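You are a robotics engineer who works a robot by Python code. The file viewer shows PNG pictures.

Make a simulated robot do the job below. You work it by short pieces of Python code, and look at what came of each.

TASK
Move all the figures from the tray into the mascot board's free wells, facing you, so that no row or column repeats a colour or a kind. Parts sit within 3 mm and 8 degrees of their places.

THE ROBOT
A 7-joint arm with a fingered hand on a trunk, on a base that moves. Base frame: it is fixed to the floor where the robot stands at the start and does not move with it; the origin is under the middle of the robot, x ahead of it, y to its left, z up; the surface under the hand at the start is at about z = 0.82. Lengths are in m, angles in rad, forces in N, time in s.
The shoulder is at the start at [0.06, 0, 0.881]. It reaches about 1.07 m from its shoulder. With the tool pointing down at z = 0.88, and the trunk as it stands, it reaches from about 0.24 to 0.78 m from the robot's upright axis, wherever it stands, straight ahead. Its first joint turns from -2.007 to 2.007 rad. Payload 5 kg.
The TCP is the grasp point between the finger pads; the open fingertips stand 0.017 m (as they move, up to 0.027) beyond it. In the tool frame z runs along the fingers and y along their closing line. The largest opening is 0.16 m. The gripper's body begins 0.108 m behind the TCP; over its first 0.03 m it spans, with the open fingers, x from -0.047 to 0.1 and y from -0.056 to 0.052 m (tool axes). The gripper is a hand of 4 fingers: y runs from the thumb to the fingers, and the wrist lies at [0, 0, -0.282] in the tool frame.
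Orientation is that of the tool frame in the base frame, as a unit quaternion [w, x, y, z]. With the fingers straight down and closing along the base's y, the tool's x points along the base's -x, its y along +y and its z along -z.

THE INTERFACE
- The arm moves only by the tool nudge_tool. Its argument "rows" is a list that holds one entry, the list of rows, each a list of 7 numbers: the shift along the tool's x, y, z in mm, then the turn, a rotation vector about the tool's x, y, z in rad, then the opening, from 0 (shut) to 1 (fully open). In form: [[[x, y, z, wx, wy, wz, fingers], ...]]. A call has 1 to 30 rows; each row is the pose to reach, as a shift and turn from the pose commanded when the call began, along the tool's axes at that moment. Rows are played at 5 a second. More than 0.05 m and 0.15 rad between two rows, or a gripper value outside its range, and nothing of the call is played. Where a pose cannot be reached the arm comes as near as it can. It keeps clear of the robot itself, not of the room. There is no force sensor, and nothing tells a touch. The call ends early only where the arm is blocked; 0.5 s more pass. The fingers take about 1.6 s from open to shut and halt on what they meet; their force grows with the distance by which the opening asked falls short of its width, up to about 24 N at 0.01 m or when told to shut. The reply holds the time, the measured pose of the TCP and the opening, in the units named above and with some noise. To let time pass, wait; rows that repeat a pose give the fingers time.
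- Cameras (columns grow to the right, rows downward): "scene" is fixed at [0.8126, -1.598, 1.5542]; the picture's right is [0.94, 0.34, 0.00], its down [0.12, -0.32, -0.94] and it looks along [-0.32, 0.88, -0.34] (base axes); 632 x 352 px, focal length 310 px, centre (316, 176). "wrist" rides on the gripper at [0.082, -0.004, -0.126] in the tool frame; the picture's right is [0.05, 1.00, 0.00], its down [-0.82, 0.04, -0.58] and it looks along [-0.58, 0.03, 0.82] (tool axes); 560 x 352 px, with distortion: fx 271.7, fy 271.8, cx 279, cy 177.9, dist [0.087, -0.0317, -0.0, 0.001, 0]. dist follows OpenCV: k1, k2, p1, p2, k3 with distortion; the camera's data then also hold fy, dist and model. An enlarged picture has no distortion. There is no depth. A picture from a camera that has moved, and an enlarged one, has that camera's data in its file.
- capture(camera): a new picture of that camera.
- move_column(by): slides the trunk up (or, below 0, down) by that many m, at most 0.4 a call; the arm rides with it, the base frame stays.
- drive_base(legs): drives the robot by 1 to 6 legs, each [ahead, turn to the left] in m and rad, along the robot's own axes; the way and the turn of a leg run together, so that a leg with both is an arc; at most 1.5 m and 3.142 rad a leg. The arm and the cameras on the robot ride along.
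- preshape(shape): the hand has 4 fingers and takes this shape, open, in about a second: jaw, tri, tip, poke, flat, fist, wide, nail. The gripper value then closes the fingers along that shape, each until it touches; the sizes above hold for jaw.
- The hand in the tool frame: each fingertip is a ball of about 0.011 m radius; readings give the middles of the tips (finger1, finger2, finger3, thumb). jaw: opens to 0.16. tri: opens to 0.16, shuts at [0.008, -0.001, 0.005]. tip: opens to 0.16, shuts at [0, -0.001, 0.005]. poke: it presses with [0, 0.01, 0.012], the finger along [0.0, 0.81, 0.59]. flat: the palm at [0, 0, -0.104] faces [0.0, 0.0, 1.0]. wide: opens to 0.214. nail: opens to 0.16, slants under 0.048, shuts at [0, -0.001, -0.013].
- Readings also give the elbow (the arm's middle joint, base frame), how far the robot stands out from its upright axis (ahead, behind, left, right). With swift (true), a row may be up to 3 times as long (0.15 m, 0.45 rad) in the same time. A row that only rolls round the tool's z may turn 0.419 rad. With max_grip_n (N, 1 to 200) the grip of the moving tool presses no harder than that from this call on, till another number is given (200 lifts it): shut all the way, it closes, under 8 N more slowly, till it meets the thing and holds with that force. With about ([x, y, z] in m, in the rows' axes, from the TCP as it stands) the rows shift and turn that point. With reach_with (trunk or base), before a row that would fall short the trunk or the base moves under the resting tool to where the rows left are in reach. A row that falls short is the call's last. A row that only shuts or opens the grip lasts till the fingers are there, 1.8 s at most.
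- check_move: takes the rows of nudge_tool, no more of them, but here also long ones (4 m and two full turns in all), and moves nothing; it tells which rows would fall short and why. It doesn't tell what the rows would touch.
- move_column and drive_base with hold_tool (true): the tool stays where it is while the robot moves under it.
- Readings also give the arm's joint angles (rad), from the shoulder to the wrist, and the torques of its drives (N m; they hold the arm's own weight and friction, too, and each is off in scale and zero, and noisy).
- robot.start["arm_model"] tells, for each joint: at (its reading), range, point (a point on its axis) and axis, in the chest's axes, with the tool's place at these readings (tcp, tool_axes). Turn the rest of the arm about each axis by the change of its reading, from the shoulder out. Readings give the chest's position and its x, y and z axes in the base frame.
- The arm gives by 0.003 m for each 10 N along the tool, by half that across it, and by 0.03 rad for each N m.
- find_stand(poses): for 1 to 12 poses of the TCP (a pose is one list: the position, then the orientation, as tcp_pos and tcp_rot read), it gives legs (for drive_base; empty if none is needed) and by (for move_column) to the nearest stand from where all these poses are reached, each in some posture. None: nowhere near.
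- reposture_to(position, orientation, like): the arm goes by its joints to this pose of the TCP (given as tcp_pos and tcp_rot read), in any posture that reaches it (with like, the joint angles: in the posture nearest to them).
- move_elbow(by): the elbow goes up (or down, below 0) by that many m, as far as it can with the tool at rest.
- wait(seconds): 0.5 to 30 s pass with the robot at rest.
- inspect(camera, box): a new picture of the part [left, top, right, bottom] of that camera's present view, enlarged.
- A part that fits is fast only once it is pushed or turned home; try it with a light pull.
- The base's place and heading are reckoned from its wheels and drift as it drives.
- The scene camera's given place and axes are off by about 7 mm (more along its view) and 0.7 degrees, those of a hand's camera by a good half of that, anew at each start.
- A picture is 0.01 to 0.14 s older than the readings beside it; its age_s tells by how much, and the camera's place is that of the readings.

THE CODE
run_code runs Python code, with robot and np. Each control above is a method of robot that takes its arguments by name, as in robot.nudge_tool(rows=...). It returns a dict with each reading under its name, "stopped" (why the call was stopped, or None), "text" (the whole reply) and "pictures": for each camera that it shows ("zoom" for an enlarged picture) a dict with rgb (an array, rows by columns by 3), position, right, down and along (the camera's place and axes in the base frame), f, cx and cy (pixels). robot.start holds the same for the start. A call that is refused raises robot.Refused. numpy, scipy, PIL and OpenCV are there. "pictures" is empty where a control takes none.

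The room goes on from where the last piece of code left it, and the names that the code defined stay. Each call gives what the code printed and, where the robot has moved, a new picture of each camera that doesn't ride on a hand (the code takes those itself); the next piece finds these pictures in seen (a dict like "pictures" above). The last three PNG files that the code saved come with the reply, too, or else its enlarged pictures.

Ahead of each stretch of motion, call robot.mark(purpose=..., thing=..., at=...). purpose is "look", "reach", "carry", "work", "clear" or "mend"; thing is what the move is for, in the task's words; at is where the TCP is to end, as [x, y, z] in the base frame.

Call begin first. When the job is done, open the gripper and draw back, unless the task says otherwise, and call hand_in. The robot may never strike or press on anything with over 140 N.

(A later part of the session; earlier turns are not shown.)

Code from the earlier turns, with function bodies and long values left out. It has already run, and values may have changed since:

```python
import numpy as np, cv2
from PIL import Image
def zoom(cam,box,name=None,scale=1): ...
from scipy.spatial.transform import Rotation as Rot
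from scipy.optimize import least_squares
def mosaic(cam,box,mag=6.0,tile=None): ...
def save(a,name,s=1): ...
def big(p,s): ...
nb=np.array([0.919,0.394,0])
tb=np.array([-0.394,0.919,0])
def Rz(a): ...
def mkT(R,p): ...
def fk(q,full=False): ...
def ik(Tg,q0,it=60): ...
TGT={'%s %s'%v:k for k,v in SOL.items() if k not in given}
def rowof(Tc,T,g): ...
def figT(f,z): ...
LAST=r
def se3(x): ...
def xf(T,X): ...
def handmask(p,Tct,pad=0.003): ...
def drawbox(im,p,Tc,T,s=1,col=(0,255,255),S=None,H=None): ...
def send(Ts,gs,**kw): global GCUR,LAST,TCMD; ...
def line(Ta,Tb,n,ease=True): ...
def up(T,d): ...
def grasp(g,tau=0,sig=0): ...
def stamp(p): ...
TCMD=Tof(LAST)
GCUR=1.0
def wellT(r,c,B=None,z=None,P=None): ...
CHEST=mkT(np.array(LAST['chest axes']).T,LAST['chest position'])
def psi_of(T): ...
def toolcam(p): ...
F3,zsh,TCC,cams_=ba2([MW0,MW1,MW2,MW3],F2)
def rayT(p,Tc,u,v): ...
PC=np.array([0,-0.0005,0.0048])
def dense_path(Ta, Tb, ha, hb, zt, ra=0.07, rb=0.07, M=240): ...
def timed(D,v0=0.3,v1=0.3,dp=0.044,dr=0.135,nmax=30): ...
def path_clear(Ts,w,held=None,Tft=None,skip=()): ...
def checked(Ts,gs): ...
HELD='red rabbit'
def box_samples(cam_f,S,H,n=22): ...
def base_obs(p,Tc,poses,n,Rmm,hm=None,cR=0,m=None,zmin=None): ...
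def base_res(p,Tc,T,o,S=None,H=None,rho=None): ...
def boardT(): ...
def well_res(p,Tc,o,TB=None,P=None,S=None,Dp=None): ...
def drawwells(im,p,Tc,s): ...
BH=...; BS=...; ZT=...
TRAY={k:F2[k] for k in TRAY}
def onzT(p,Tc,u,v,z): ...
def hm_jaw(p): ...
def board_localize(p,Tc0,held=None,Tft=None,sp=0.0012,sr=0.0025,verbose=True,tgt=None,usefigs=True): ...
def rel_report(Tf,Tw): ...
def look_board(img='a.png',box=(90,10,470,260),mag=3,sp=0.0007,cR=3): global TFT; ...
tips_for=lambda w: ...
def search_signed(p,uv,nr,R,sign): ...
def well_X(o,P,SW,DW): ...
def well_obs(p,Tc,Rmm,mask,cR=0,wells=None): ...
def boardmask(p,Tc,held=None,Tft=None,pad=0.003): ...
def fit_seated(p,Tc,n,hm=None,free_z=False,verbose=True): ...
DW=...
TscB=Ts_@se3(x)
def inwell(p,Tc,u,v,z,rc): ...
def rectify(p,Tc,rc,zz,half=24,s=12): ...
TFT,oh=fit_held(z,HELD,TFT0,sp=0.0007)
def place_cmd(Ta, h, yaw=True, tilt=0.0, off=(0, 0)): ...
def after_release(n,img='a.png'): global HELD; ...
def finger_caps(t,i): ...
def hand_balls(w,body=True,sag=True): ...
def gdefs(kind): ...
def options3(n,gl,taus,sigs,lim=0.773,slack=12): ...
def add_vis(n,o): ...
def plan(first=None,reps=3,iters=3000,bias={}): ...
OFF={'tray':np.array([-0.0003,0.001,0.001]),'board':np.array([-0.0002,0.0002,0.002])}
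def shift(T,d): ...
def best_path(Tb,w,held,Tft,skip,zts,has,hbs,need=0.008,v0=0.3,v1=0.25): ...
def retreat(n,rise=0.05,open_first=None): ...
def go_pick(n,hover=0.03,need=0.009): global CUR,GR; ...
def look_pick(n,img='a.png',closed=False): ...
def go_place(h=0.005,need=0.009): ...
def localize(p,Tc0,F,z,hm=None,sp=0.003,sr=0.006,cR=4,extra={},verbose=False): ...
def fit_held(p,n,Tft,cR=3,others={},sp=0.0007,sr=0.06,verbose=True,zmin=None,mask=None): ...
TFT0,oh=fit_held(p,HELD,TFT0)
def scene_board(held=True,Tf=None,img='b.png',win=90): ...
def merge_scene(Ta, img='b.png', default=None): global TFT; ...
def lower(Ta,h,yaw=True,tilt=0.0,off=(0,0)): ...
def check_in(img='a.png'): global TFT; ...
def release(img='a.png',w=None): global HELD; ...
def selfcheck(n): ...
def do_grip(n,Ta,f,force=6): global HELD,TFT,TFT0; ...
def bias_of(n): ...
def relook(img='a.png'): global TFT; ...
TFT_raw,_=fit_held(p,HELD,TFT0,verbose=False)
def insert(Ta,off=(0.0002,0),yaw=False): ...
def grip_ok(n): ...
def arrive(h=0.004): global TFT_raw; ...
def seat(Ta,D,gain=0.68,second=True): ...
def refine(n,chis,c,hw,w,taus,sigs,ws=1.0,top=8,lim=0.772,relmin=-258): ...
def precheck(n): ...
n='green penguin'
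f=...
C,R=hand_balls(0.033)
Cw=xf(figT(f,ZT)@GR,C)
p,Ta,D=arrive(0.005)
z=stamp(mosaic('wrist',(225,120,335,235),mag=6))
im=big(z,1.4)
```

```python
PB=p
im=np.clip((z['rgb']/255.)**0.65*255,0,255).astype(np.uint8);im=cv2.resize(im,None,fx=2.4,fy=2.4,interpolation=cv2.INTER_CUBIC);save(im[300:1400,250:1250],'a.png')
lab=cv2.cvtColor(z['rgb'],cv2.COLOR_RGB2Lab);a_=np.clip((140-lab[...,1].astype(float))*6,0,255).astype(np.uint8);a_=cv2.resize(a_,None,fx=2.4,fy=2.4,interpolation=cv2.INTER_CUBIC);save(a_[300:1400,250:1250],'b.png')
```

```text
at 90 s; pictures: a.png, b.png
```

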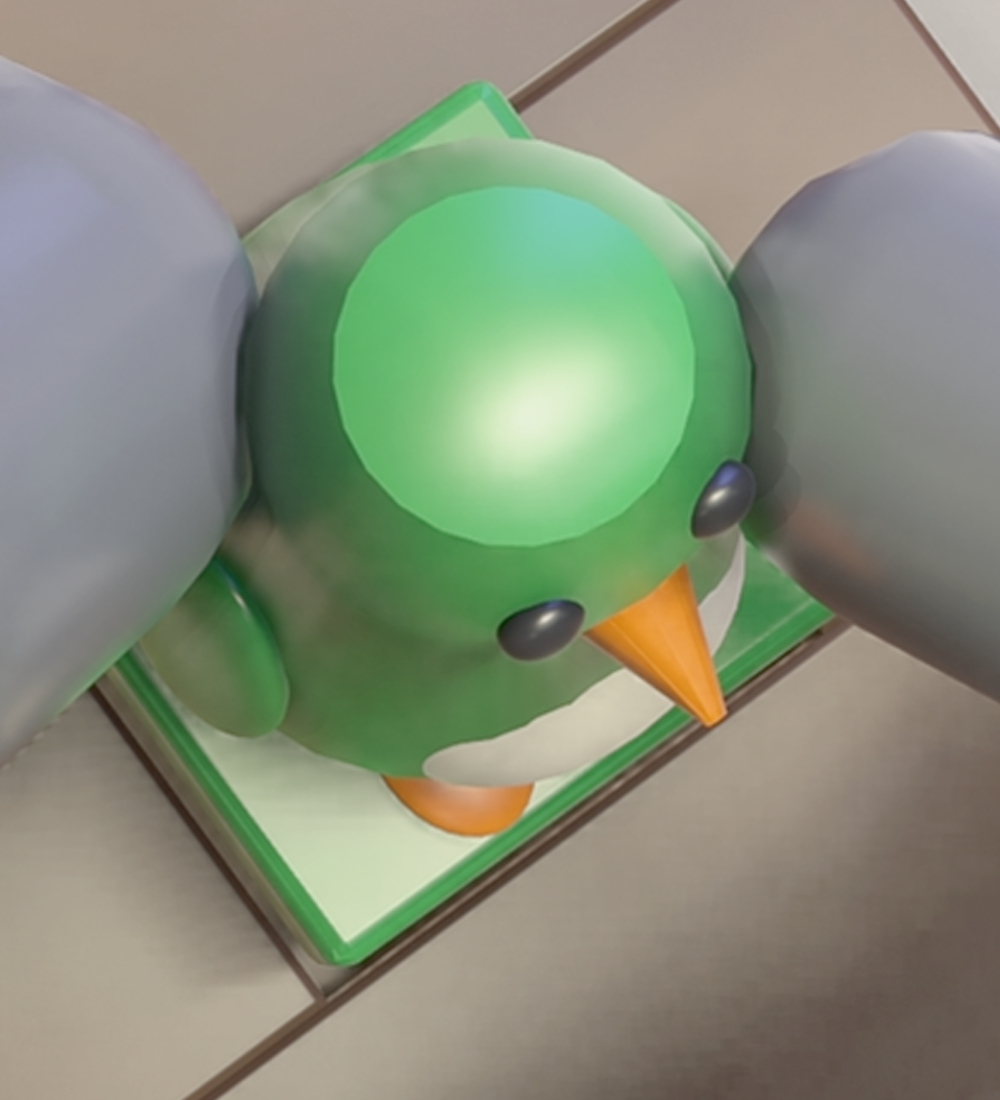

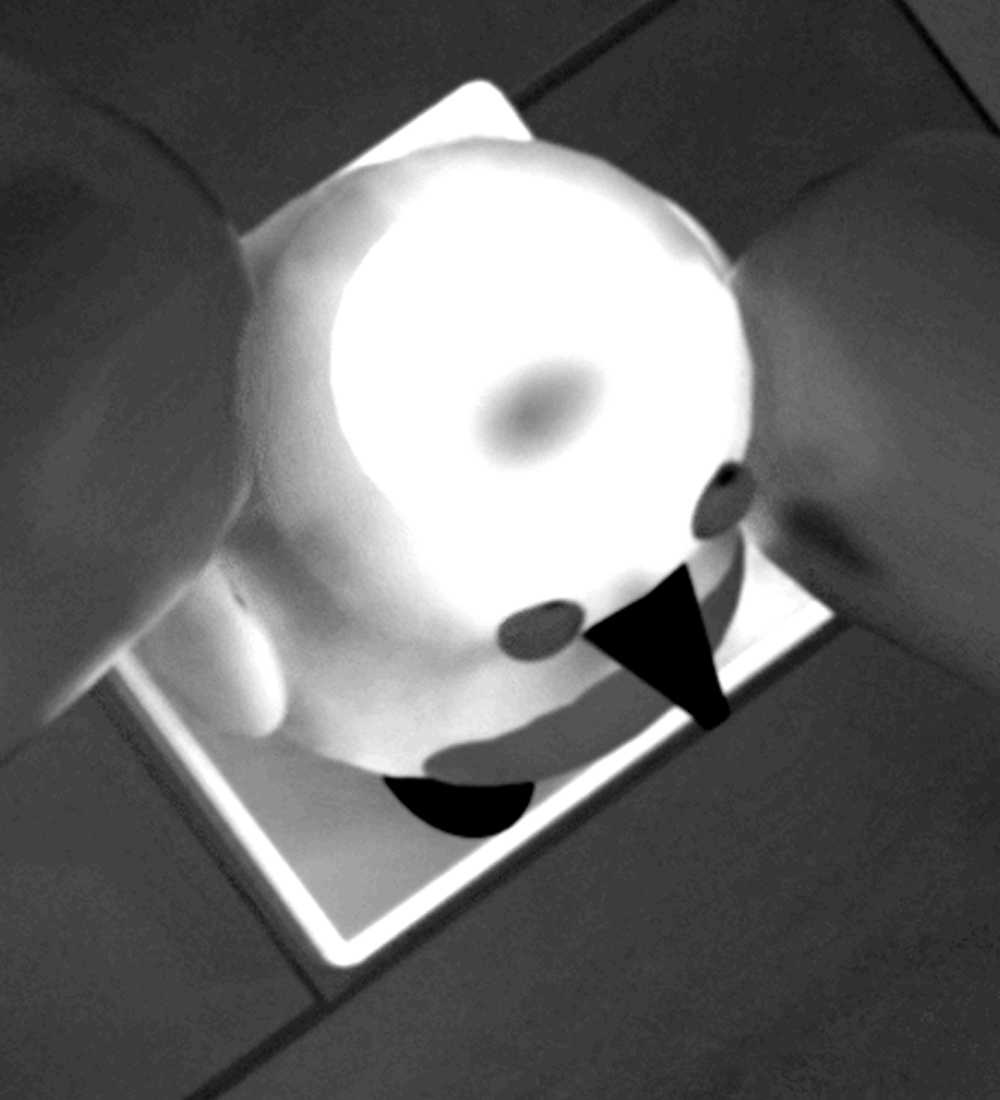

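```python
def joint_manual(z,Ta,edges,Tft,conv,sp=0.001):
    q=scene_board(Tf=Ta@Tft,img='b.png');Tp=mkT(np.eye(3),PC);x=np.zeros(6);mk=lambda x:Tp@se3(x)@np.linalg.inv(Tp)@Tft
    def rw(x):
        T=mk(x);out=[]
        for (ax,s),pts in edges.items():
            for u,v in pts:
                o,d=rayT(z,TCC,*conv(u,v));o=xf(np.linalg.inv(T),o);d=T[:3,:3].T@d;X=o+d*(BH-0.0008-o[2])/d[2];out.append((s*X[ax]-BS/2)*1000)
        return np.array(out)
    for R in (2.5,2,1.5):
        W=dict(q['W']);W[HELD]=Ta@mk(x);o=base_obs(q,TscB,W,HELD,R,q['hm'],3 if R==2.5 else 0)
        s=least_squares(lambda x:np.r_[rw(x)/0.12,base_res(q,TscB,Ta@mk(x),o)/1.0,x/np.array([sp]*3+[0.06]*3)],x,x_scale=[1e-3]*3+[.02]*3);x=s.x
    print('shift',np.round(x[:3]*1e3,2),'turn',np.round(np.degrees(x[3:]),1),'wrist res',np.round(rw(x),2),'scene rms %.2f'%np.std(base_res(q,TscB,Ta@mk(x),o)))
    scene_board(Tf=Ta@mk(x),img='b.png');return mk(x)
edges={(1,-1):[(115,660),(225,815),(328,955)],(0,1):[(360,960),(520,843),(665,737),(830,615)],(0,-1):[(360,157),(465,84)],(1,1):[(498,88),(530,135)]}
TFT=joint_manual(z,Ta,edges,TFT0,lambda u,v:((u+250+0.5)/2.4-0.5,(v+300+0.5)/2.4-0.5))
D=rel_report(Ta@TFT,wellT(*TGT[HELD]))
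im=big(z,1.4);drawwells(im,z,PB['Tc'],1.4);drawbox(im,z,TCC,TFT,1.4);save(im,'c.png')
```

```text
scene wells rms 0.08 n 199
shift [ 0.85  0.07 -1.15] turn [0.2 0.6 0.8] wrist res [-0.02  0.06 -0.02 -0.    0.02  0.05  0.03  0.04  0.03  0.04 -0.05] scene rms 0.19
scene wells rms 0.08 n 198
base vs well: xy [-0.77 -0.14] above floor 12.6 tilt [-0.4  1. ] yaw -0.3 play left -0.14
at 90 s; pictures: b.png, c.png
```

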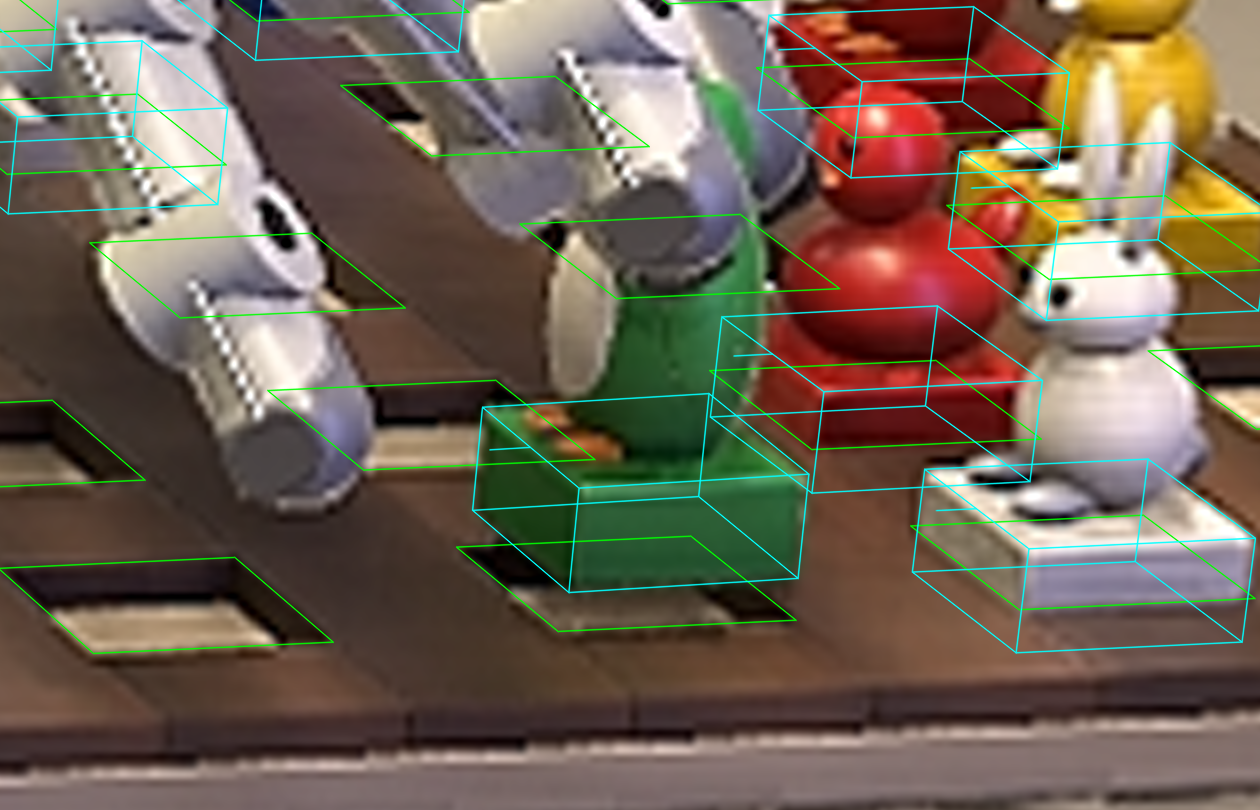

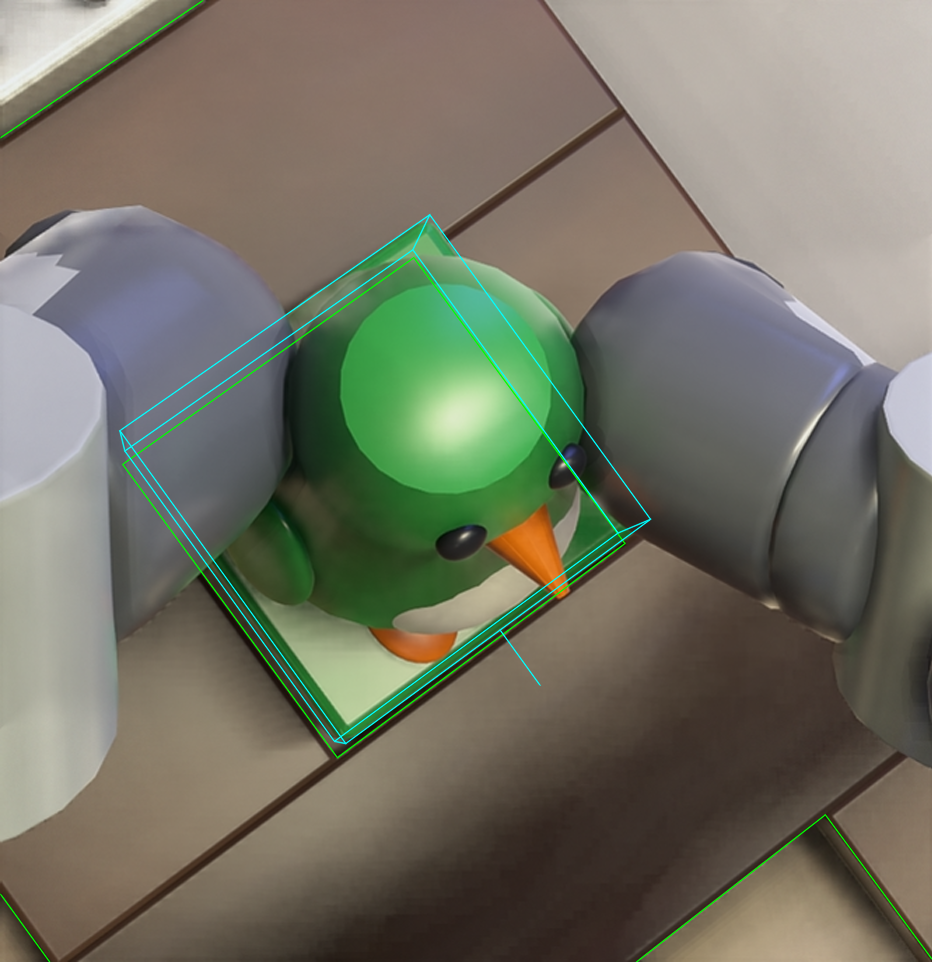

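```python
def relook(img='a.png'):
    p=stamp(mosaic('wrist',(0,0,560,300),mag=3));tgt=TGT[HELD];p['hm']=handmask(p,TCC,0.002)
    p['Tc']=board_localize(p,toolcam(p)@TCC,HELD,TFT,tgt=tgt);Ta=p['Tc']@np.linalg.inv(TCC)
    print('actual-cmd',np.round((Ta[:3,3]-TCMD[:3,3])*1000,2))
    T,_=fit_held(p,HELD,TFT0,verbose=False);print('pinch check: moved',np.round((T[:3,3]-TFT_raw[:3,3])*1e3,2))
    D=rel_report(Ta@TFT,wellT(*tgt))
    im=big(p,2);drawwells(im,p,p['Tc'],2);drawbox(im,p,TCC,TFT,2);save(im[400:1300,1150:2100],img)
    return p,Ta,D
lower(Ta,DW+0.0015,yaw=False,off=D[:2,3]*0.3);p,Ta,D=relook('c.png')
ok,Ta,D=seat(Ta,D,second=False)
H1=zoom('scene',[375,150,435,190],'b.png',2)
```

```text
t 90.8 rows 3 err mm [-1.4  0.4  1.4] mrad [3. 2. 1.] w 0.0188 q [-0.958, 0.721, 0.138, 1.789, 2.279, -1.07, 0.906] stop None
board loc [ 0.2 -2.  -2.   1.5 -0.1  0.4] pts 311 wells 13 figs 3 rms 0.03 target pts 3 res 0.06
actual-cmd [-0.5  -0.59  2.44]
pinch check: moved [ 0.01 -0.03  0.01]
base vs well: xy [0.68 0.27] above floor 8.3 tilt [-0.5  1. ] yaw -0.3 play left -0.04
t 91.9 rows 4 err mm [-1.5 -0.4  0.7] mrad [5. 1. 2.] w 0.0189 q [-0.962, 0.737, 0.134, 1.785, 2.267, -1.061, 0.916] stop None
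board loc [ 1.7 -2.9 -0.8  3.4 -2.4  1.4] pts 330 wells 12 figs 3 rms 0.03 
if it has not moved in the pinch: base vs well: xy [-0.25 -0.18] above floor 0.2 tilt [-0.6  1. ] yaw -0.3 play left 0.40
held shift mm [ 0.01  0.05 -0.08] turn deg [-0.   0.2 -0.3] base moved [0.15 0.27 0.07] rms 0.06 n 25
base vs well: xy [-0.2   0.13] above floor 0.3 tilt [-0.3  1. ] yaw -0.1 play left 0.50
seated tilt 1.1
at 92 s; pictures: scene, c.png, a.png, b.png
```

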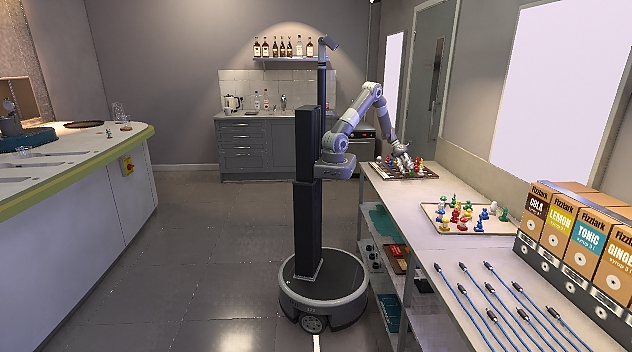

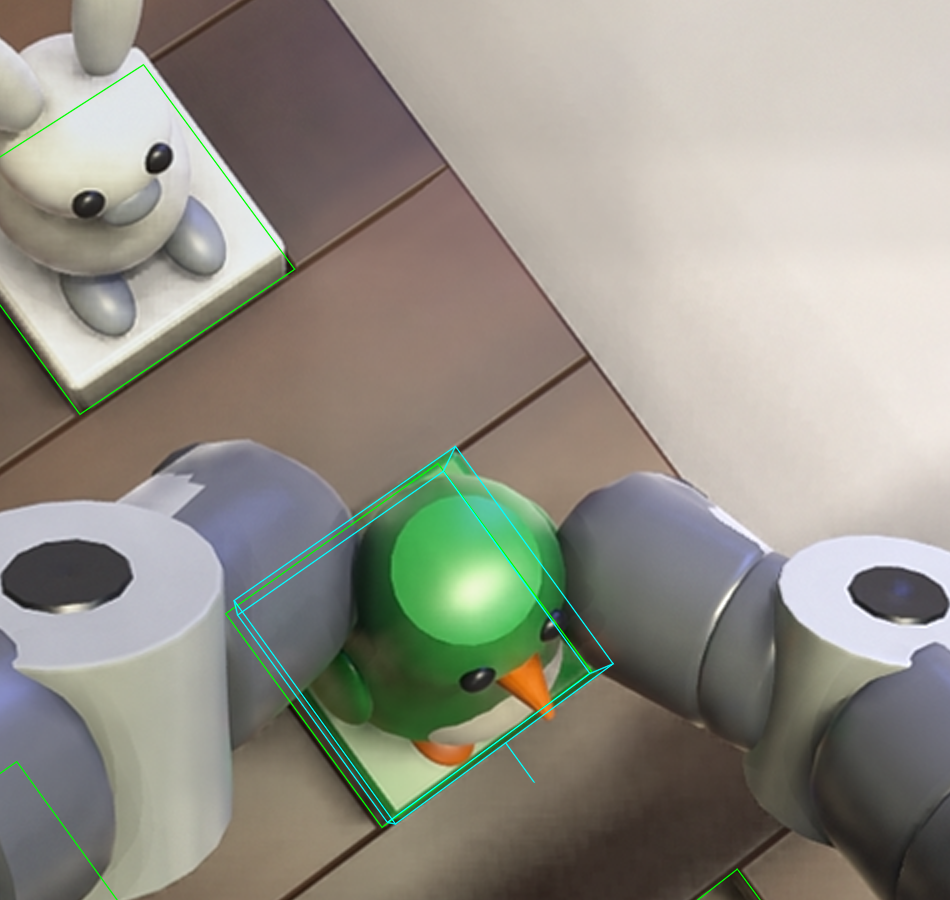

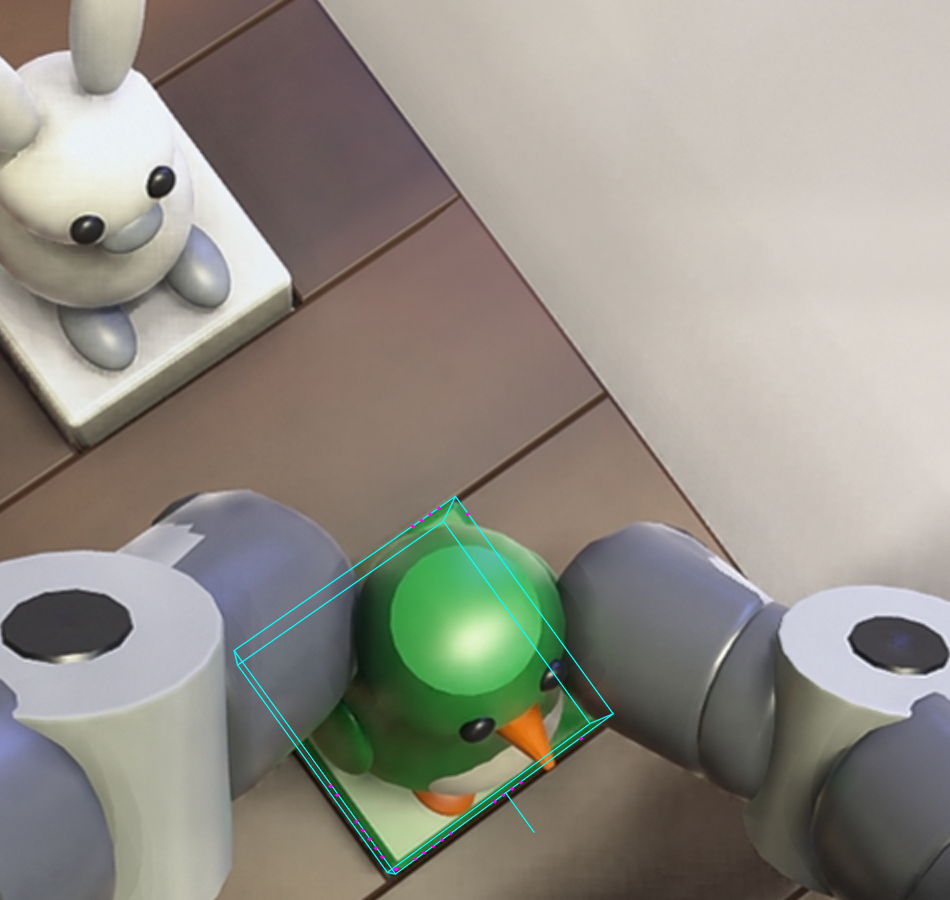

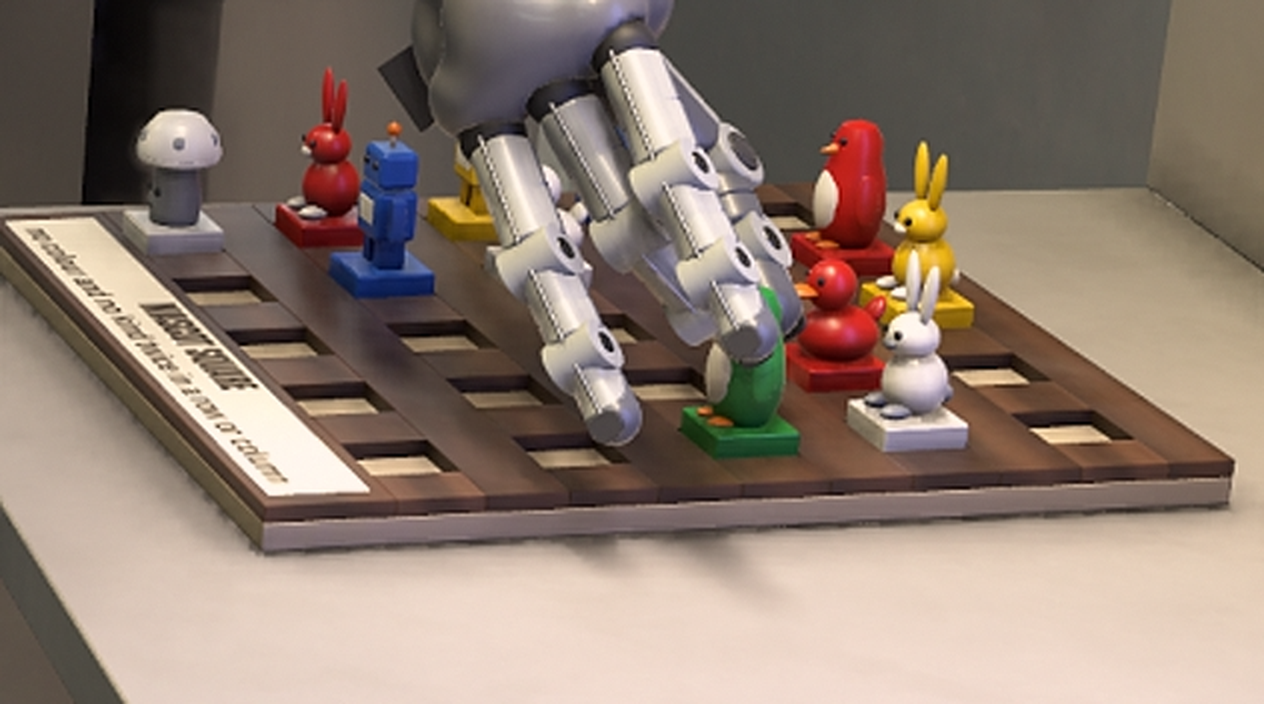

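```python
p=release('c.png')
ORDER,PLAN=plan(None,reps=4,iters=3000)
def simik(Ts,q0=None):
    q=np.array(LAST['joint angles'] if q0 is None else q0,float);Ci=np.linalg.inv(CHEST);out=[]
    full=[TCMD]+list(Ts)
    for a,b in zip(full[:-1],full[1:]):
        for T in line(a,b,4,False):
            Tg=Ci@T
            for k in range(6):
                Tq,ax,pt=fk(q,True);e=np.r_[Tg[:3,3]-Tq[:3,3],Rot.from_matrix(Tg[:3,:3]@Tq[:3,:3].T).as_rotvec()*0.3]
                J=np.r_[np.cross(ax,Tq[:3,3]-pt).T,ax.T*0.3];q=q+J.T@np.linalg.solve(J@J.T+1e-5*np.eye(6),e)
        out.append(q.copy())
    return np.array(out)
for n in ('blue rabbit','green robot'):
    o=PLAN[n];A=up(figT(TRAY[n],ZT)@grasp(o['g'],o['tau'],o['sig']),0.03)
    Ts=timed(dense_path(TCMD,A,0.015,0.03,0.965));print(n,len(Ts),checked(Ts,[GCUR]*len(Ts)));print(np.round(simik(Ts)[::2],2))
```

```text
t 93.9 rows 4 err mm [-0.6 -1.7  1.7] mrad [5. 1. 2.] w 0.0321 q [-0.944, 0.658, 0.155, 1.794, 2.328, -1.103, 0.853] stop None
board loc [ 1.2 -0.6 -1.4  1.9  1.  -0.1] pts 365 wells 15 figs 3 rms 0.03 
green penguin in well: xy [-0.09 -0.22] z 1.53 yaw -0.3 n 40 rms 0.03
green penguin in well: xy [-0.11  0.01] z 0.00 yaw -0.1 n 45 rms 0.08
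61.93134283491887
blue rabbit      (2, 3) (45, (1.7, 0, 46.2)) -4 0 clear 26 20 own 9 hid 0 yaw -212 -196 rel -199 -252 reach 0.756 0.629
green robot      (3, 2) (90, (0, 0, 58.5)) -24 0 clear 16 11 own 5 hid 0 yaw -172 -151 rel -170 -213 reach 0.767 0.628
white penguin    (1, 2) (225, (0, 0, 55)) -20 0 clear 56 10 own 7 hid 0 yaw -139 -16 rel -138 -70 reach 0.766 0.638
blue duck        (0, 2) (270, (4.7, 0, 46.2)) 4 -4 clear 23 12 own 7 hid 0 yaw -57 28 rel -56 -38 reach 0.766 0.527
red mushroom     (2, 2) (45, (0, 0, 46)) 4 0 clear 29 19 own 6 hid 0 yaw -101 -196 rel -87 -254 reach 0.710 0.675
yellow mushroom  (3, 1) (225, (0, 0, 46)) 0 0 clear 21 21 own 6 hid 0 yaw -187 -16 rel -167 -78 reach 0.646 0.764
yellow duck      (1, 4) (75, (4.7, 0, 46.2)) 0 0 clear 18 23 own 7 hid 0 yaw -52 -166 rel -47 -218 reach 0.723 0.543
blue mushroom    (4, 4) (210, (0, 0, 46)) 0 0 clear 24 14 own 6 hid 0 yaw -167 -31 rel -154 -76 reach 0.605 0.740
yellow penguin   (0, 3) (90, (0, 0, 55)) 0 0 clear 33 18 own 4 hid 0 yaw -98 -151 rel -98 -212 reach 0.673 0.520
white robot      (4, 3) (180, (0, 0, 57.5)) 0 0 clear 30 18 own 7 hid 0 yaw -204 -61 rel -201 -111 reach 0.591 0.763
green mushroom   (1, 3) (45, (0, 0, 46)) 0 0 clear 16 18 own 6 hid 0 yaw -152 -196 rel -156 -254 reach 0.603 0.577
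green rabbit     (0, 1) (60, (1.7, 0, 46.2)) 0 0 clear 24 11 own 8 hid 0 yaw -195 -181 rel -200 -253 reach 0.656 0.602
red robot        (0, 4) (180, (0, 0, 57.5)) 0 0 clear 114 12 own 7 hid 0 yaw -194 -61 rel -185 -115 reach 0.665 0.487
green duck       (4, 0) (270, (4.7, 0, 46.2)) 24 0 clear 1000 11 own 7 hid 2 yaw -57 28 rel -70 -39 reach 0.679 0.761
blue rabbit 21 True
[[-0.94  0.65  0.16  1.78  2.35 -1.12  0.84]
 [-0.83  0.55  0.16  1.86  2.37 -1.05  0.73]
 [-0.66  0.48  0.16  1.94  2.38 -0.91  0.56]
 [-0.47  0.44  0.16  1.97  2.43 -0.79  0.33]
 [-0.25  0.44  0.18  1.94  2.56 -0.74  0.06]
 [-0.03  0.48  0.22  1.85  2.71 -0.75 -0.21]
 [ 0.17  0.57  0.27  1.69  2.87 -0.84 -0.43]
 [ 0.31  0.69  0.3   1.46  3.   -1.01 -0.57]
 [ 0.4   0.87  0.32  1.14  3.14 -1.25 -0.65]
 [ 0.43  1.12  0.34  0.7   3.25 -1.53 -0.66]
 [ 0.43  1.16  0.32  0.72  3.22 -1.46 -0.69]]
green robot 20 True
[[-0.94  0.65  0.16  1.78  2.35 -1.12  0.84]
 [-0.84  0.57  0.16  1.85  2.3  -1.03  0.72]
 [-0.67  0.52  0.15  1.91  2.21 -0.84  0.54]
 [-0.48  0.5   0.14  1.91  2.17 -0.67  0.3 ]
 [-0.27  0.53  0.19  1.85  2.23 -0.56 -0.01]
 [-0.02  0.6   0.3   1.73  2.36 -0.54 -0.35]
 [ 0.2   0.72  0.45  1.54  2.5  -0.62 -0.67]
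 [ 0.34  0.89  0.57  1.28  2.63 -0.78 -0.92]
 [ 0.37  1.1   0.66  0.87  2.74 -1.04 -1.14]
 [ 0.33  1.27  0.69  0.6   2.78 -1.15 -1.25]]
at 94 s; pictures: scene, c.png
```

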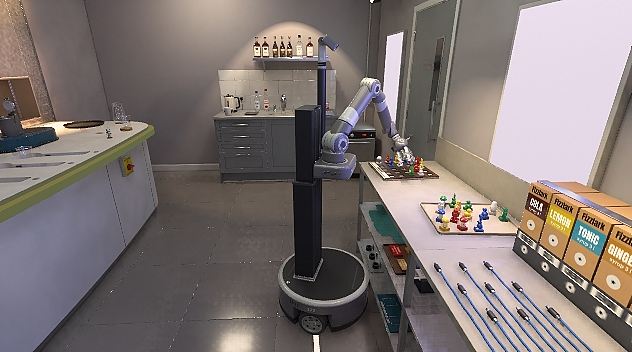

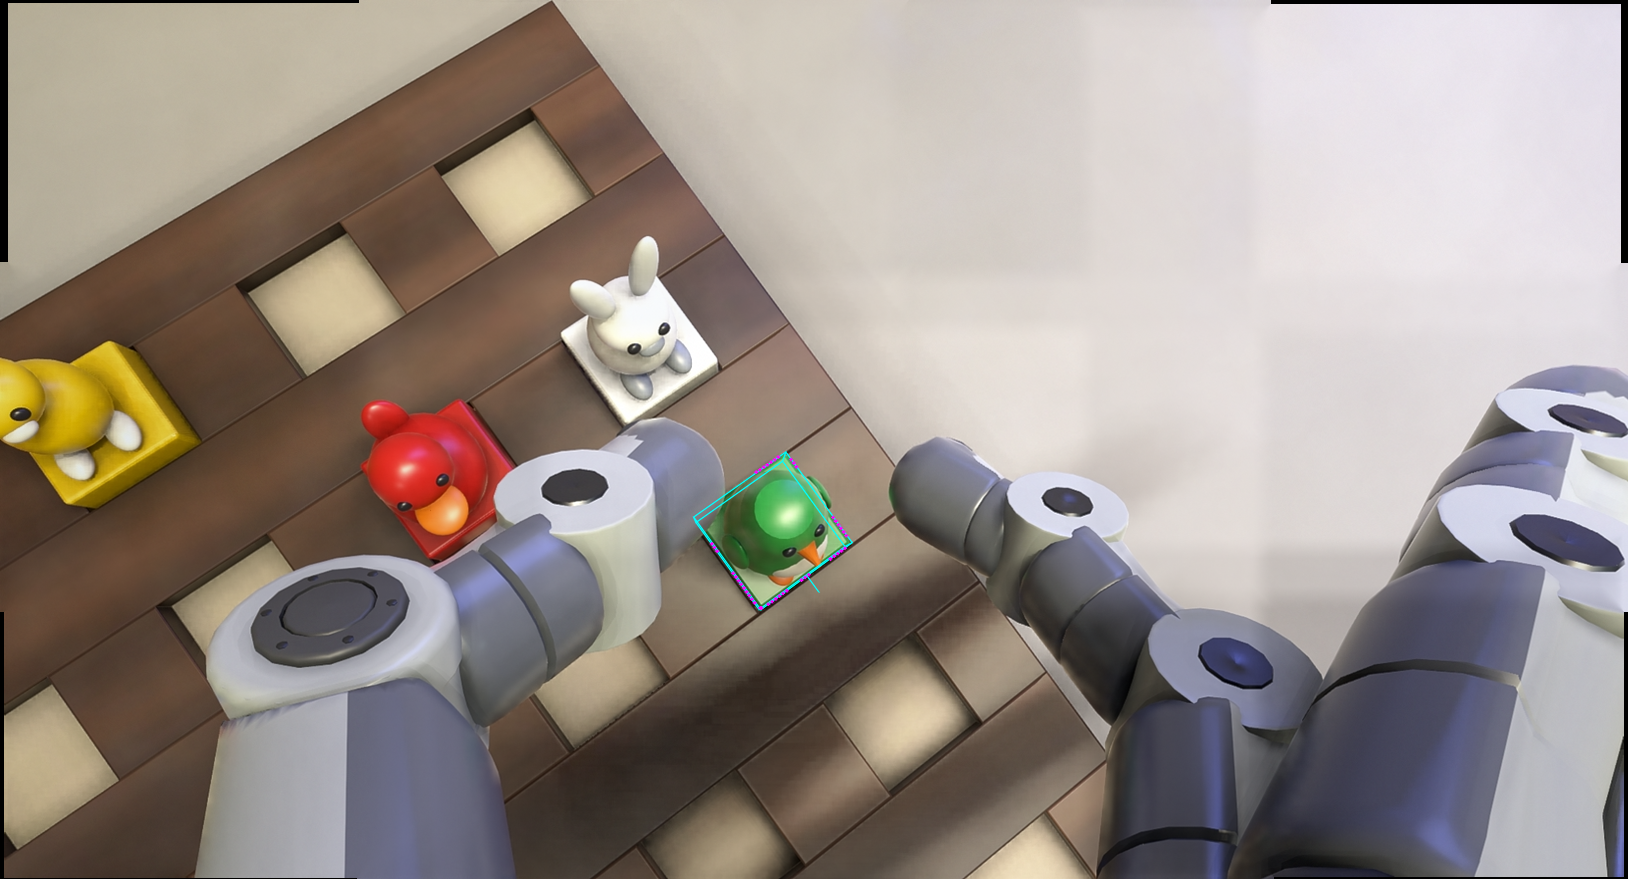

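```python
n='blue rabbit';o=PLAN[n];GR=grasp(o['g'],o['tau'],o['sig']);Tg=figT(TRAY[n],ZT)@GR;Tb=shift(up(Tg,0.03),-OFF['tray'])
Ci=np.linalg.inv(CHEST);q0=np.array(LAST['joint angles'])
q1,e=ik(Ci@up(Tb,0.06),[0.4,1.1,0,0.7,-0.4,1.5,1.6]);print(q1,e)
S=np.linspace(0,1,41);Q=q0+(q1-q0)*S[:,None]
JP=[CHEST@fk(q) for q in Q]
for s,T in list(zip(S,JP))[::4]: print(round(s,2),T[:3,3],'tilt %.0f'%np.degrees(np.arccos(-T[2,2])),'psi %.0f'%np.degrees(psi_of(T)))
Dp=dense_path(TCMD,Tb,0.015,0.03,0.975)
Ts=timed(Dp);print(len(Ts))
def roll_test(Ts,ang):
    idx=np.linspace(0,len(Ts)-1,20).astype(int);L=[Ts[i] for i in idx]+[mkT(Rz(a)@Ts[-1][:3,:3],Ts[-1][:3,3]) for a in np.linspace(0,ang,11)[1:]]
    return robot.check_move(rows=[[rowof(TCMD,T,GCUR) for T in L]])['text'].split('\n')[0]
print(roll_test(Ts,4.2));print(roll_test(Ts,-3.0))
```

```text
[ 0.3175  1.0955 -0.0029  0.6607 -0.4862  1.5728  1.4564] 6.321228450912179e-05
0.0 [0.7231 0.4758 0.9351] tilt 42 psi -190
0.1 [0.8244 0.5242 0.952 ] tilt 44 psi -189
0.2 [0.9179 0.5498 0.9789] tilt 50 psi -184
0.3 [0.9978 0.5497 1.0058] tilt 54 psi -179
0.4 [1.0617 0.5227 1.0234] tilt 56 psi -173
0.5 [1.1097 0.4678 1.0263] tilt 54 psi -171
0.6 [1.1426 0.3843 1.015 ] tilt 49 psi -172
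0.7 [1.1593 0.2731 0.9949] tilt 39 psi -178
0.8 [1.1564 0.1388 0.9747] tilt 28 psi -187
0.9 [ 1.1301 -0.0091  0.9632] tilt 15 psi -198
1.0 [ 1.0785 -0.157   0.9658] tilt 4 psi -212
21
would fall short: row 26, 27, 28, 29, 30 (row 26: the arm is stretched; short by 0.001 m and 0.087 rad; no clear posture reaches the last pose from here; it does with the base 0.1 m ahead and 0.0 to the left; it does with the tool turned by [-0.07, -0.244, 0.017] rad about the base axes; with reach_with the robot looks for a place from which the rows are in reach)
would fall short: row 26, 27, 28, 29, 30 (row 26: the arm is stretched; short by 0.002 m and 0.052 rad; no clear posture reaches the last pose from here; it does with the base 0.1 m ahead and 0.0 to the left; it does with the tool turned by [-0.105, -0.244, 0.0] rad about the base axes; with reach_with the robot looks for a place from which the rows are in reach)
at 94 s; pictures: scene
```

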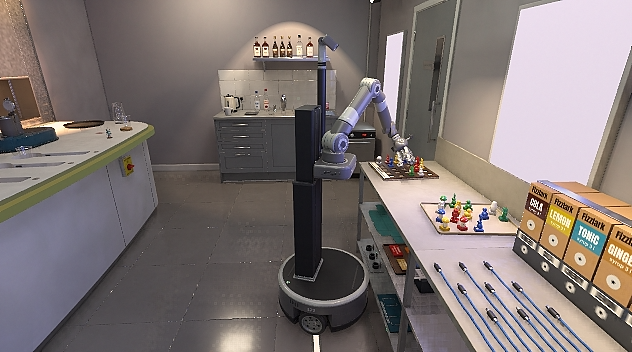

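```python
def roll_test(Ts,ang):
    idx=np.linspace(0,len(Ts)-1,20).astype(int);L=[Ts[i] for i in idx]+[Ts[-1]@mkT(Rz(-a),[0,0,0]) for a in np.linspace(0,ang,11)[1:]]
    return robot.check_move(rows=[[rowof(TCMD,T,GCUR) for T in L]])['text'].split('\n')[0][:150]
print('direct',roll_test(Ts,4.2));print(roll_test(Ts,-3.0))
q1,e=ik(Ci@Tb,q1)
def wrist_path(Dp,q0,q1):
    P=np.array([T[:3,3] for T in Dp]);u=np.linalg.norm(P[:,:2]-P[0,:2],axis=1);u/=u[-1];q=q0.copy();out=[];QQ=[]
    for X,k in zip(P,u):
        kk=np.clip(k/0.85,0,1)
        q[4:]=q0[4:]+(q1[4:]-q0[4:])*kk;q[2]=q0[2]+(q1[2]-q0[2])*kk
        for it in range(8):
            T,ax,pt=fk(q,True);e=xf(Ci,X)-T[:3,3];J=np.cross(ax,T[:3,3]-pt).T[:,[0,1,3]];q[[0,1,3]]+=np.linalg.solve(J.T@J+1e-6*np.eye(3),J.T@e)
        out.append(CHEST@fk(q));QQ.append(q.copy())
    # blend the small model offsets at both ends away
    e0=Rot.from_matrix(Dp[0][:3,:3]@out[0][:3,:3].T).as_rotvec();e1=Rot.from_matrix(Dp[-1][:3,:3]@out[-1][:3,:3].T).as_rotvec()
    res=[]
    for T,X,k,Td in zip(out,P,u,Dp):
        R=Rot.from_rotvec(e0*(1-k)+e1*k).as_matrix()@T[:3,:3]
        w=np.clip(min(k/0.12,(1-k)/0.15),0,1);rv=Rot.from_matrix(R@Td[:3,:3].T).as_rotvec()
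        res.append(mkT(Rot.from_rotvec(rv*w).as_matrix()@Td[:3,:3],X))
    return res,np.array(QQ)
Dw,QQ=wrist_path(Dp,q0,q1);Tw_=timed(Dw);print(len(Tw_))
for T in Tw_[::2]: print(T[:3,3],'tilt %.0f'%np.degrees(np.arccos(-T[2,2])),'psi %.0f'%np.degrees(psi_of(T)))
print(np.round(simik(Tw_)[::2],2))
path_clear(Tw_,0.036,skip=(n,));print(checked(Tw_,[GCUR]*len(Tw_)))
print('swing',roll_test(Tw_,4.2));print(roll_test(Tw_,-3.0))
```

```text
direct would fall short: row 27, 28, 29 (row 27: joint 7 at its end (1 is at the shoulder); short by 0.0 m and 0.07 rad; another posture of the arm reaches t
would fall short: row 30 (row 30: joint 3, 7 at its end (1 is at the shoulder); short by 0.001 m and 0.436 rad; another posture of the arm reaches the
21
[0.7244 0.4766 0.9451] tilt 42 psi -191
[0.7483 0.4339 0.9742] tilt 41 psi -190
[0.7887 0.3616 0.975 ] tilt 41 psi -186
[0.8315 0.285  0.975 ] tilt 38 psi -189
[0.8744 0.2083 0.975 ] tilt 34 psi -194
[0.9172 0.1317 0.975 ] tilt 29 psi -198
[0.9601 0.055  0.975 ] tilt 20 psi -200
[ 1.0029 -0.0216  0.975 ] tilt 7 psi -202
[ 1.0443 -0.0956  0.975 ] tilt 5 psi -209
[ 1.0781 -0.1561  0.9444] tilt 4 psi -212
[ 1.0786 -0.157   0.9058] tilt 4 psi -212
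[[-0.94  0.65  0.16  1.78  2.35 -1.12  0.84]
 [-0.86  0.5   0.15  1.93  2.24 -0.97  0.81]
 [-0.71  0.35  0.05  2.19  1.74 -0.54  0.99]
 [-0.47  0.29 -0.01  2.25  1.3  -0.18  1.14]
 [-0.14  0.31  0.03  2.18  1.01  0.17  1.13]
 [-0.08  0.41 -0.15  1.97  0.69  0.57  1.15]
 [-0.04  0.58 -0.28  1.66  0.37  0.95  1.2 ]
 [-0.03  0.78 -0.39  1.28  0.07  1.3   1.26]
 [ 0.01  0.93 -0.48  1.02 -0.03  1.4   1.35]
 [ 0.16  1.14 -0.47  0.7  -0.04  1.55  1.32]
 [ 0.16  1.18 -0.46  0.72 -0.    1.47  1.35]]
path rows 21 clear 24.2 mm ('green penguin', 0) env 69 reach 0.760
True
swing would fall short: row 29, 30 (row 29: joint 3, 7 at its end (1 is at the shoulder); short by 0.002 m and 0.314 rad; another posture of the arm reaches
would fall short: row 30 (row 30: joint 3, 7 at its end (1 is at the shoulder); short by 0.001 m and 0.436 rad; another posture of the arm reaches the
at 94 s; pictures: scene
```

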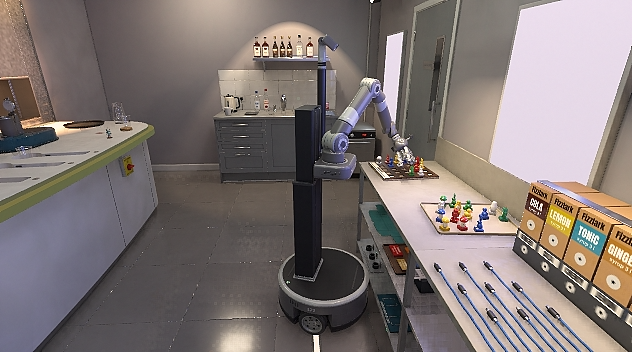

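```python
CUR=n;g=o['g'][3]/160
gs=list(GCUR+(g-GCUR)*np.clip((np.arange(len(Tw_))-3)/6,0,1))
robot.mark(purpose='reach',thing=n,at=[float(x) for x in Tg[:3,3]])
r=send(Tw_,gs);print(r.get("joints allow a turn about the tool's z of"))
p,Ta,f=look_pick(n)
```

```text
t 98.8 rows 21 err mm [-1.   0.2  0. ] mrad [0. 3. 3.] w 0.0358 q [0.164, 1.182, -0.45, 0.714, -0.014, 1.478, 1.347] stop None
[1.92, -4.538]
loc 8 [ 1.2 -1.5 -0.4  0.  -0.  -1.3] rms 0.06
fig vs map [ 0.11 -0.09 -0.12] rms 0.05 n 113 actual-cmd [ 0.   0.  -1.1] [3. 6. 3.]
at 99 s; pictures: scene, a.png
```

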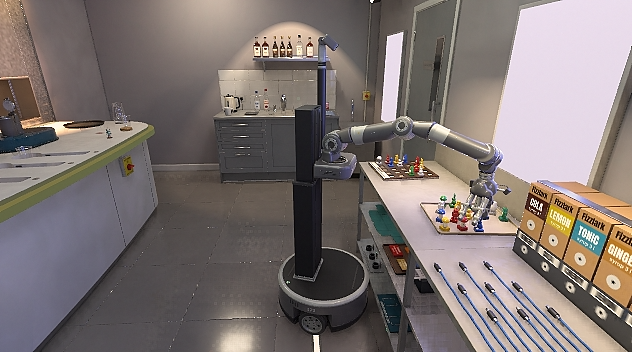

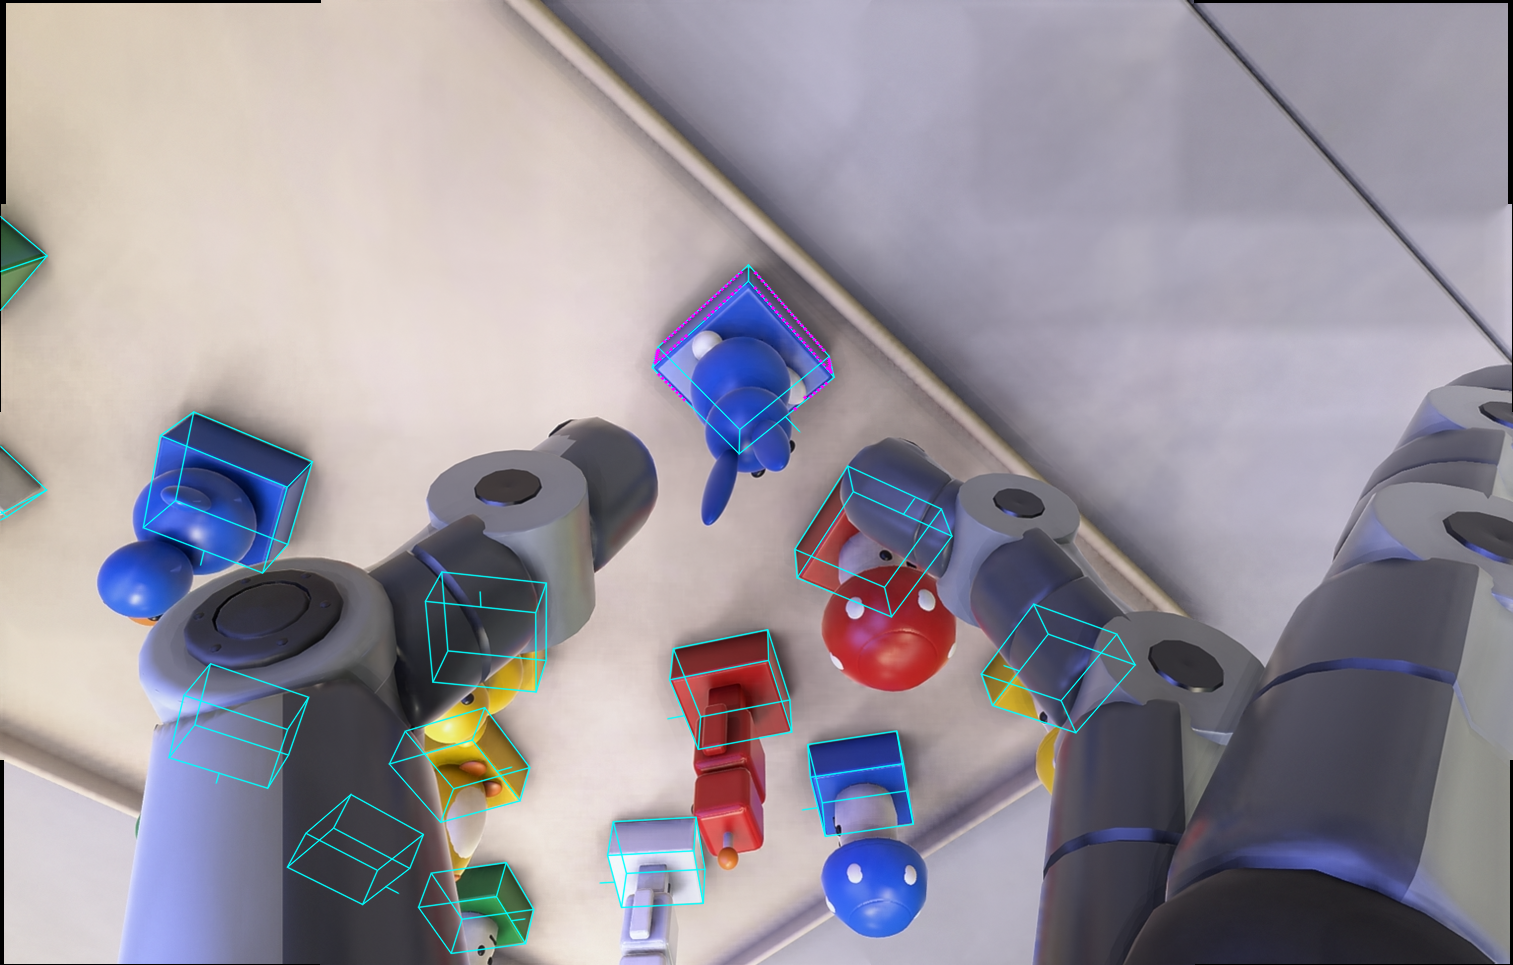

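```python
def limits_ahead(n):
    o=PLAN[n];G=grasp(o['g'],o['tau'],o['sig']);A=figT(TRAY[n],ZT)@G;B=wellT(*TGT[n])@G
    Ts=([] if np.linalg.norm(TCMD[:3,3]-A[:3,3])<0.06 else timed(dense_path(TCMD,A,0.015,0.05,max(0.965,TCMD[2,3]))))+timed(dense_path(A,B,0.05,0.06,A[2,3]+0.105))
    Q=simik(Ts);print('joints ahead: q5 %.2f..%.2f q6 %.2f..%.2f q7 %.2f..%.2f'%(Q[:,4].min(),Q[:,4].max(),Q[:,5].min(),Q[:,5].max(),Q[:,6].min(),Q[:,6].max()))
    return np.abs(Q[:,6]).max()<2.95 and Q[:,5].min()>0.15
def pick_and_carry(n,Ta,f):
    p=do_grip(n,Ta,f);Image.open('b.png').save('c.png')
    if not grip_ok(n): raise RuntimeError('grip differs from the plan')
    return arrive()
if limits_ahead(n): p,Ta,D=pick_and_carry(n,Ta,f)
```

```text
joints ahead: q5 -0.11..0.00 q6 1.03..1.55 q7 1.33..2.40
t 101.1 rows 5 err mm [ 0.7  1.  -0.7] mrad [2. 6. 6.] w 0.0176 q [0.164, 1.215, -0.442, 0.721, 0.009, 1.424, 1.367] stop None
tips [[0.03, 0.1142, -0.0073], [0.0001, 0.0179, 0.0062], [-0.0301, 0.112, -0.005], [-0.0003, -0.0214, 0.0047]]
loc 6 [ 0.7 -0.4 -2.6  0.1 -0.6 -0.3] rms 0.06
fig vs map [ 0.13  0.36 -0.75] rms 0.02 n 98 actual-cmd [ 0.7 -0.4 -0.2] [3. 8. 7.]
pinch point in tool [-1.09 -0.84  5.55]
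held shift mm [-0.12 -0.15  0.06] turn deg [-0.2  0.1 -0.1] base moved [-0.01  0.02  0.07] rms 0.02 n 98
grip: off [-1.2 -0.5  0.8] turned 1.0 width 0.0176
path rows 25 clear 23.3 mm ('green penguin', 24) env 70 reach 0.760
t 106.7 rows 25 err mm [-2.9  0.4  0.1] mrad [1. 8. 4.] w 0.0176 q [-1.121, 0.789, -0.356, 1.489, -0.024, 1.042, 2.367] stop None
tips [[0.0299, 0.0949, 0.0039], [0.0001, 0.0179, 0.0062], [-0.0298, 0.0965, 0.0042], [-0.0003, -0.0214, 0.0047]]
held shift mm [ 0.06  0.04 -0.09] turn deg [ 0.3  0.2 -0.2] base moved [ 0.18 -0.23 -0.1 ] rms 0.02 n 97
board loc [ 0.4 -0.5 -4.1 -1.1 -2.2 -0.7] pts 460 wells 20 figs 6 rms 0.03 target pts 35 res 0.12
actual-cmd [-3.24 -0.74  1.05] [ 4. 10.  3.]
base vs well: xy [ 3.53 -0.83] above floor 8.9 tilt [-0.6 -0. ] yaw 0.4 play left -2.92
scene wells rms 0.08 n 196
scene: right/up 0.07 1.08  along ray -1.09 (sd 0.20, n 62) used -0.78
base vs well: xy [ 3.3  -0.61] above floor 9.6 tilt [-0.6 -0. ] yaw 0.4 play left -2.68
at 107 s; pictures: scene, c.png, a.png, b.png
```

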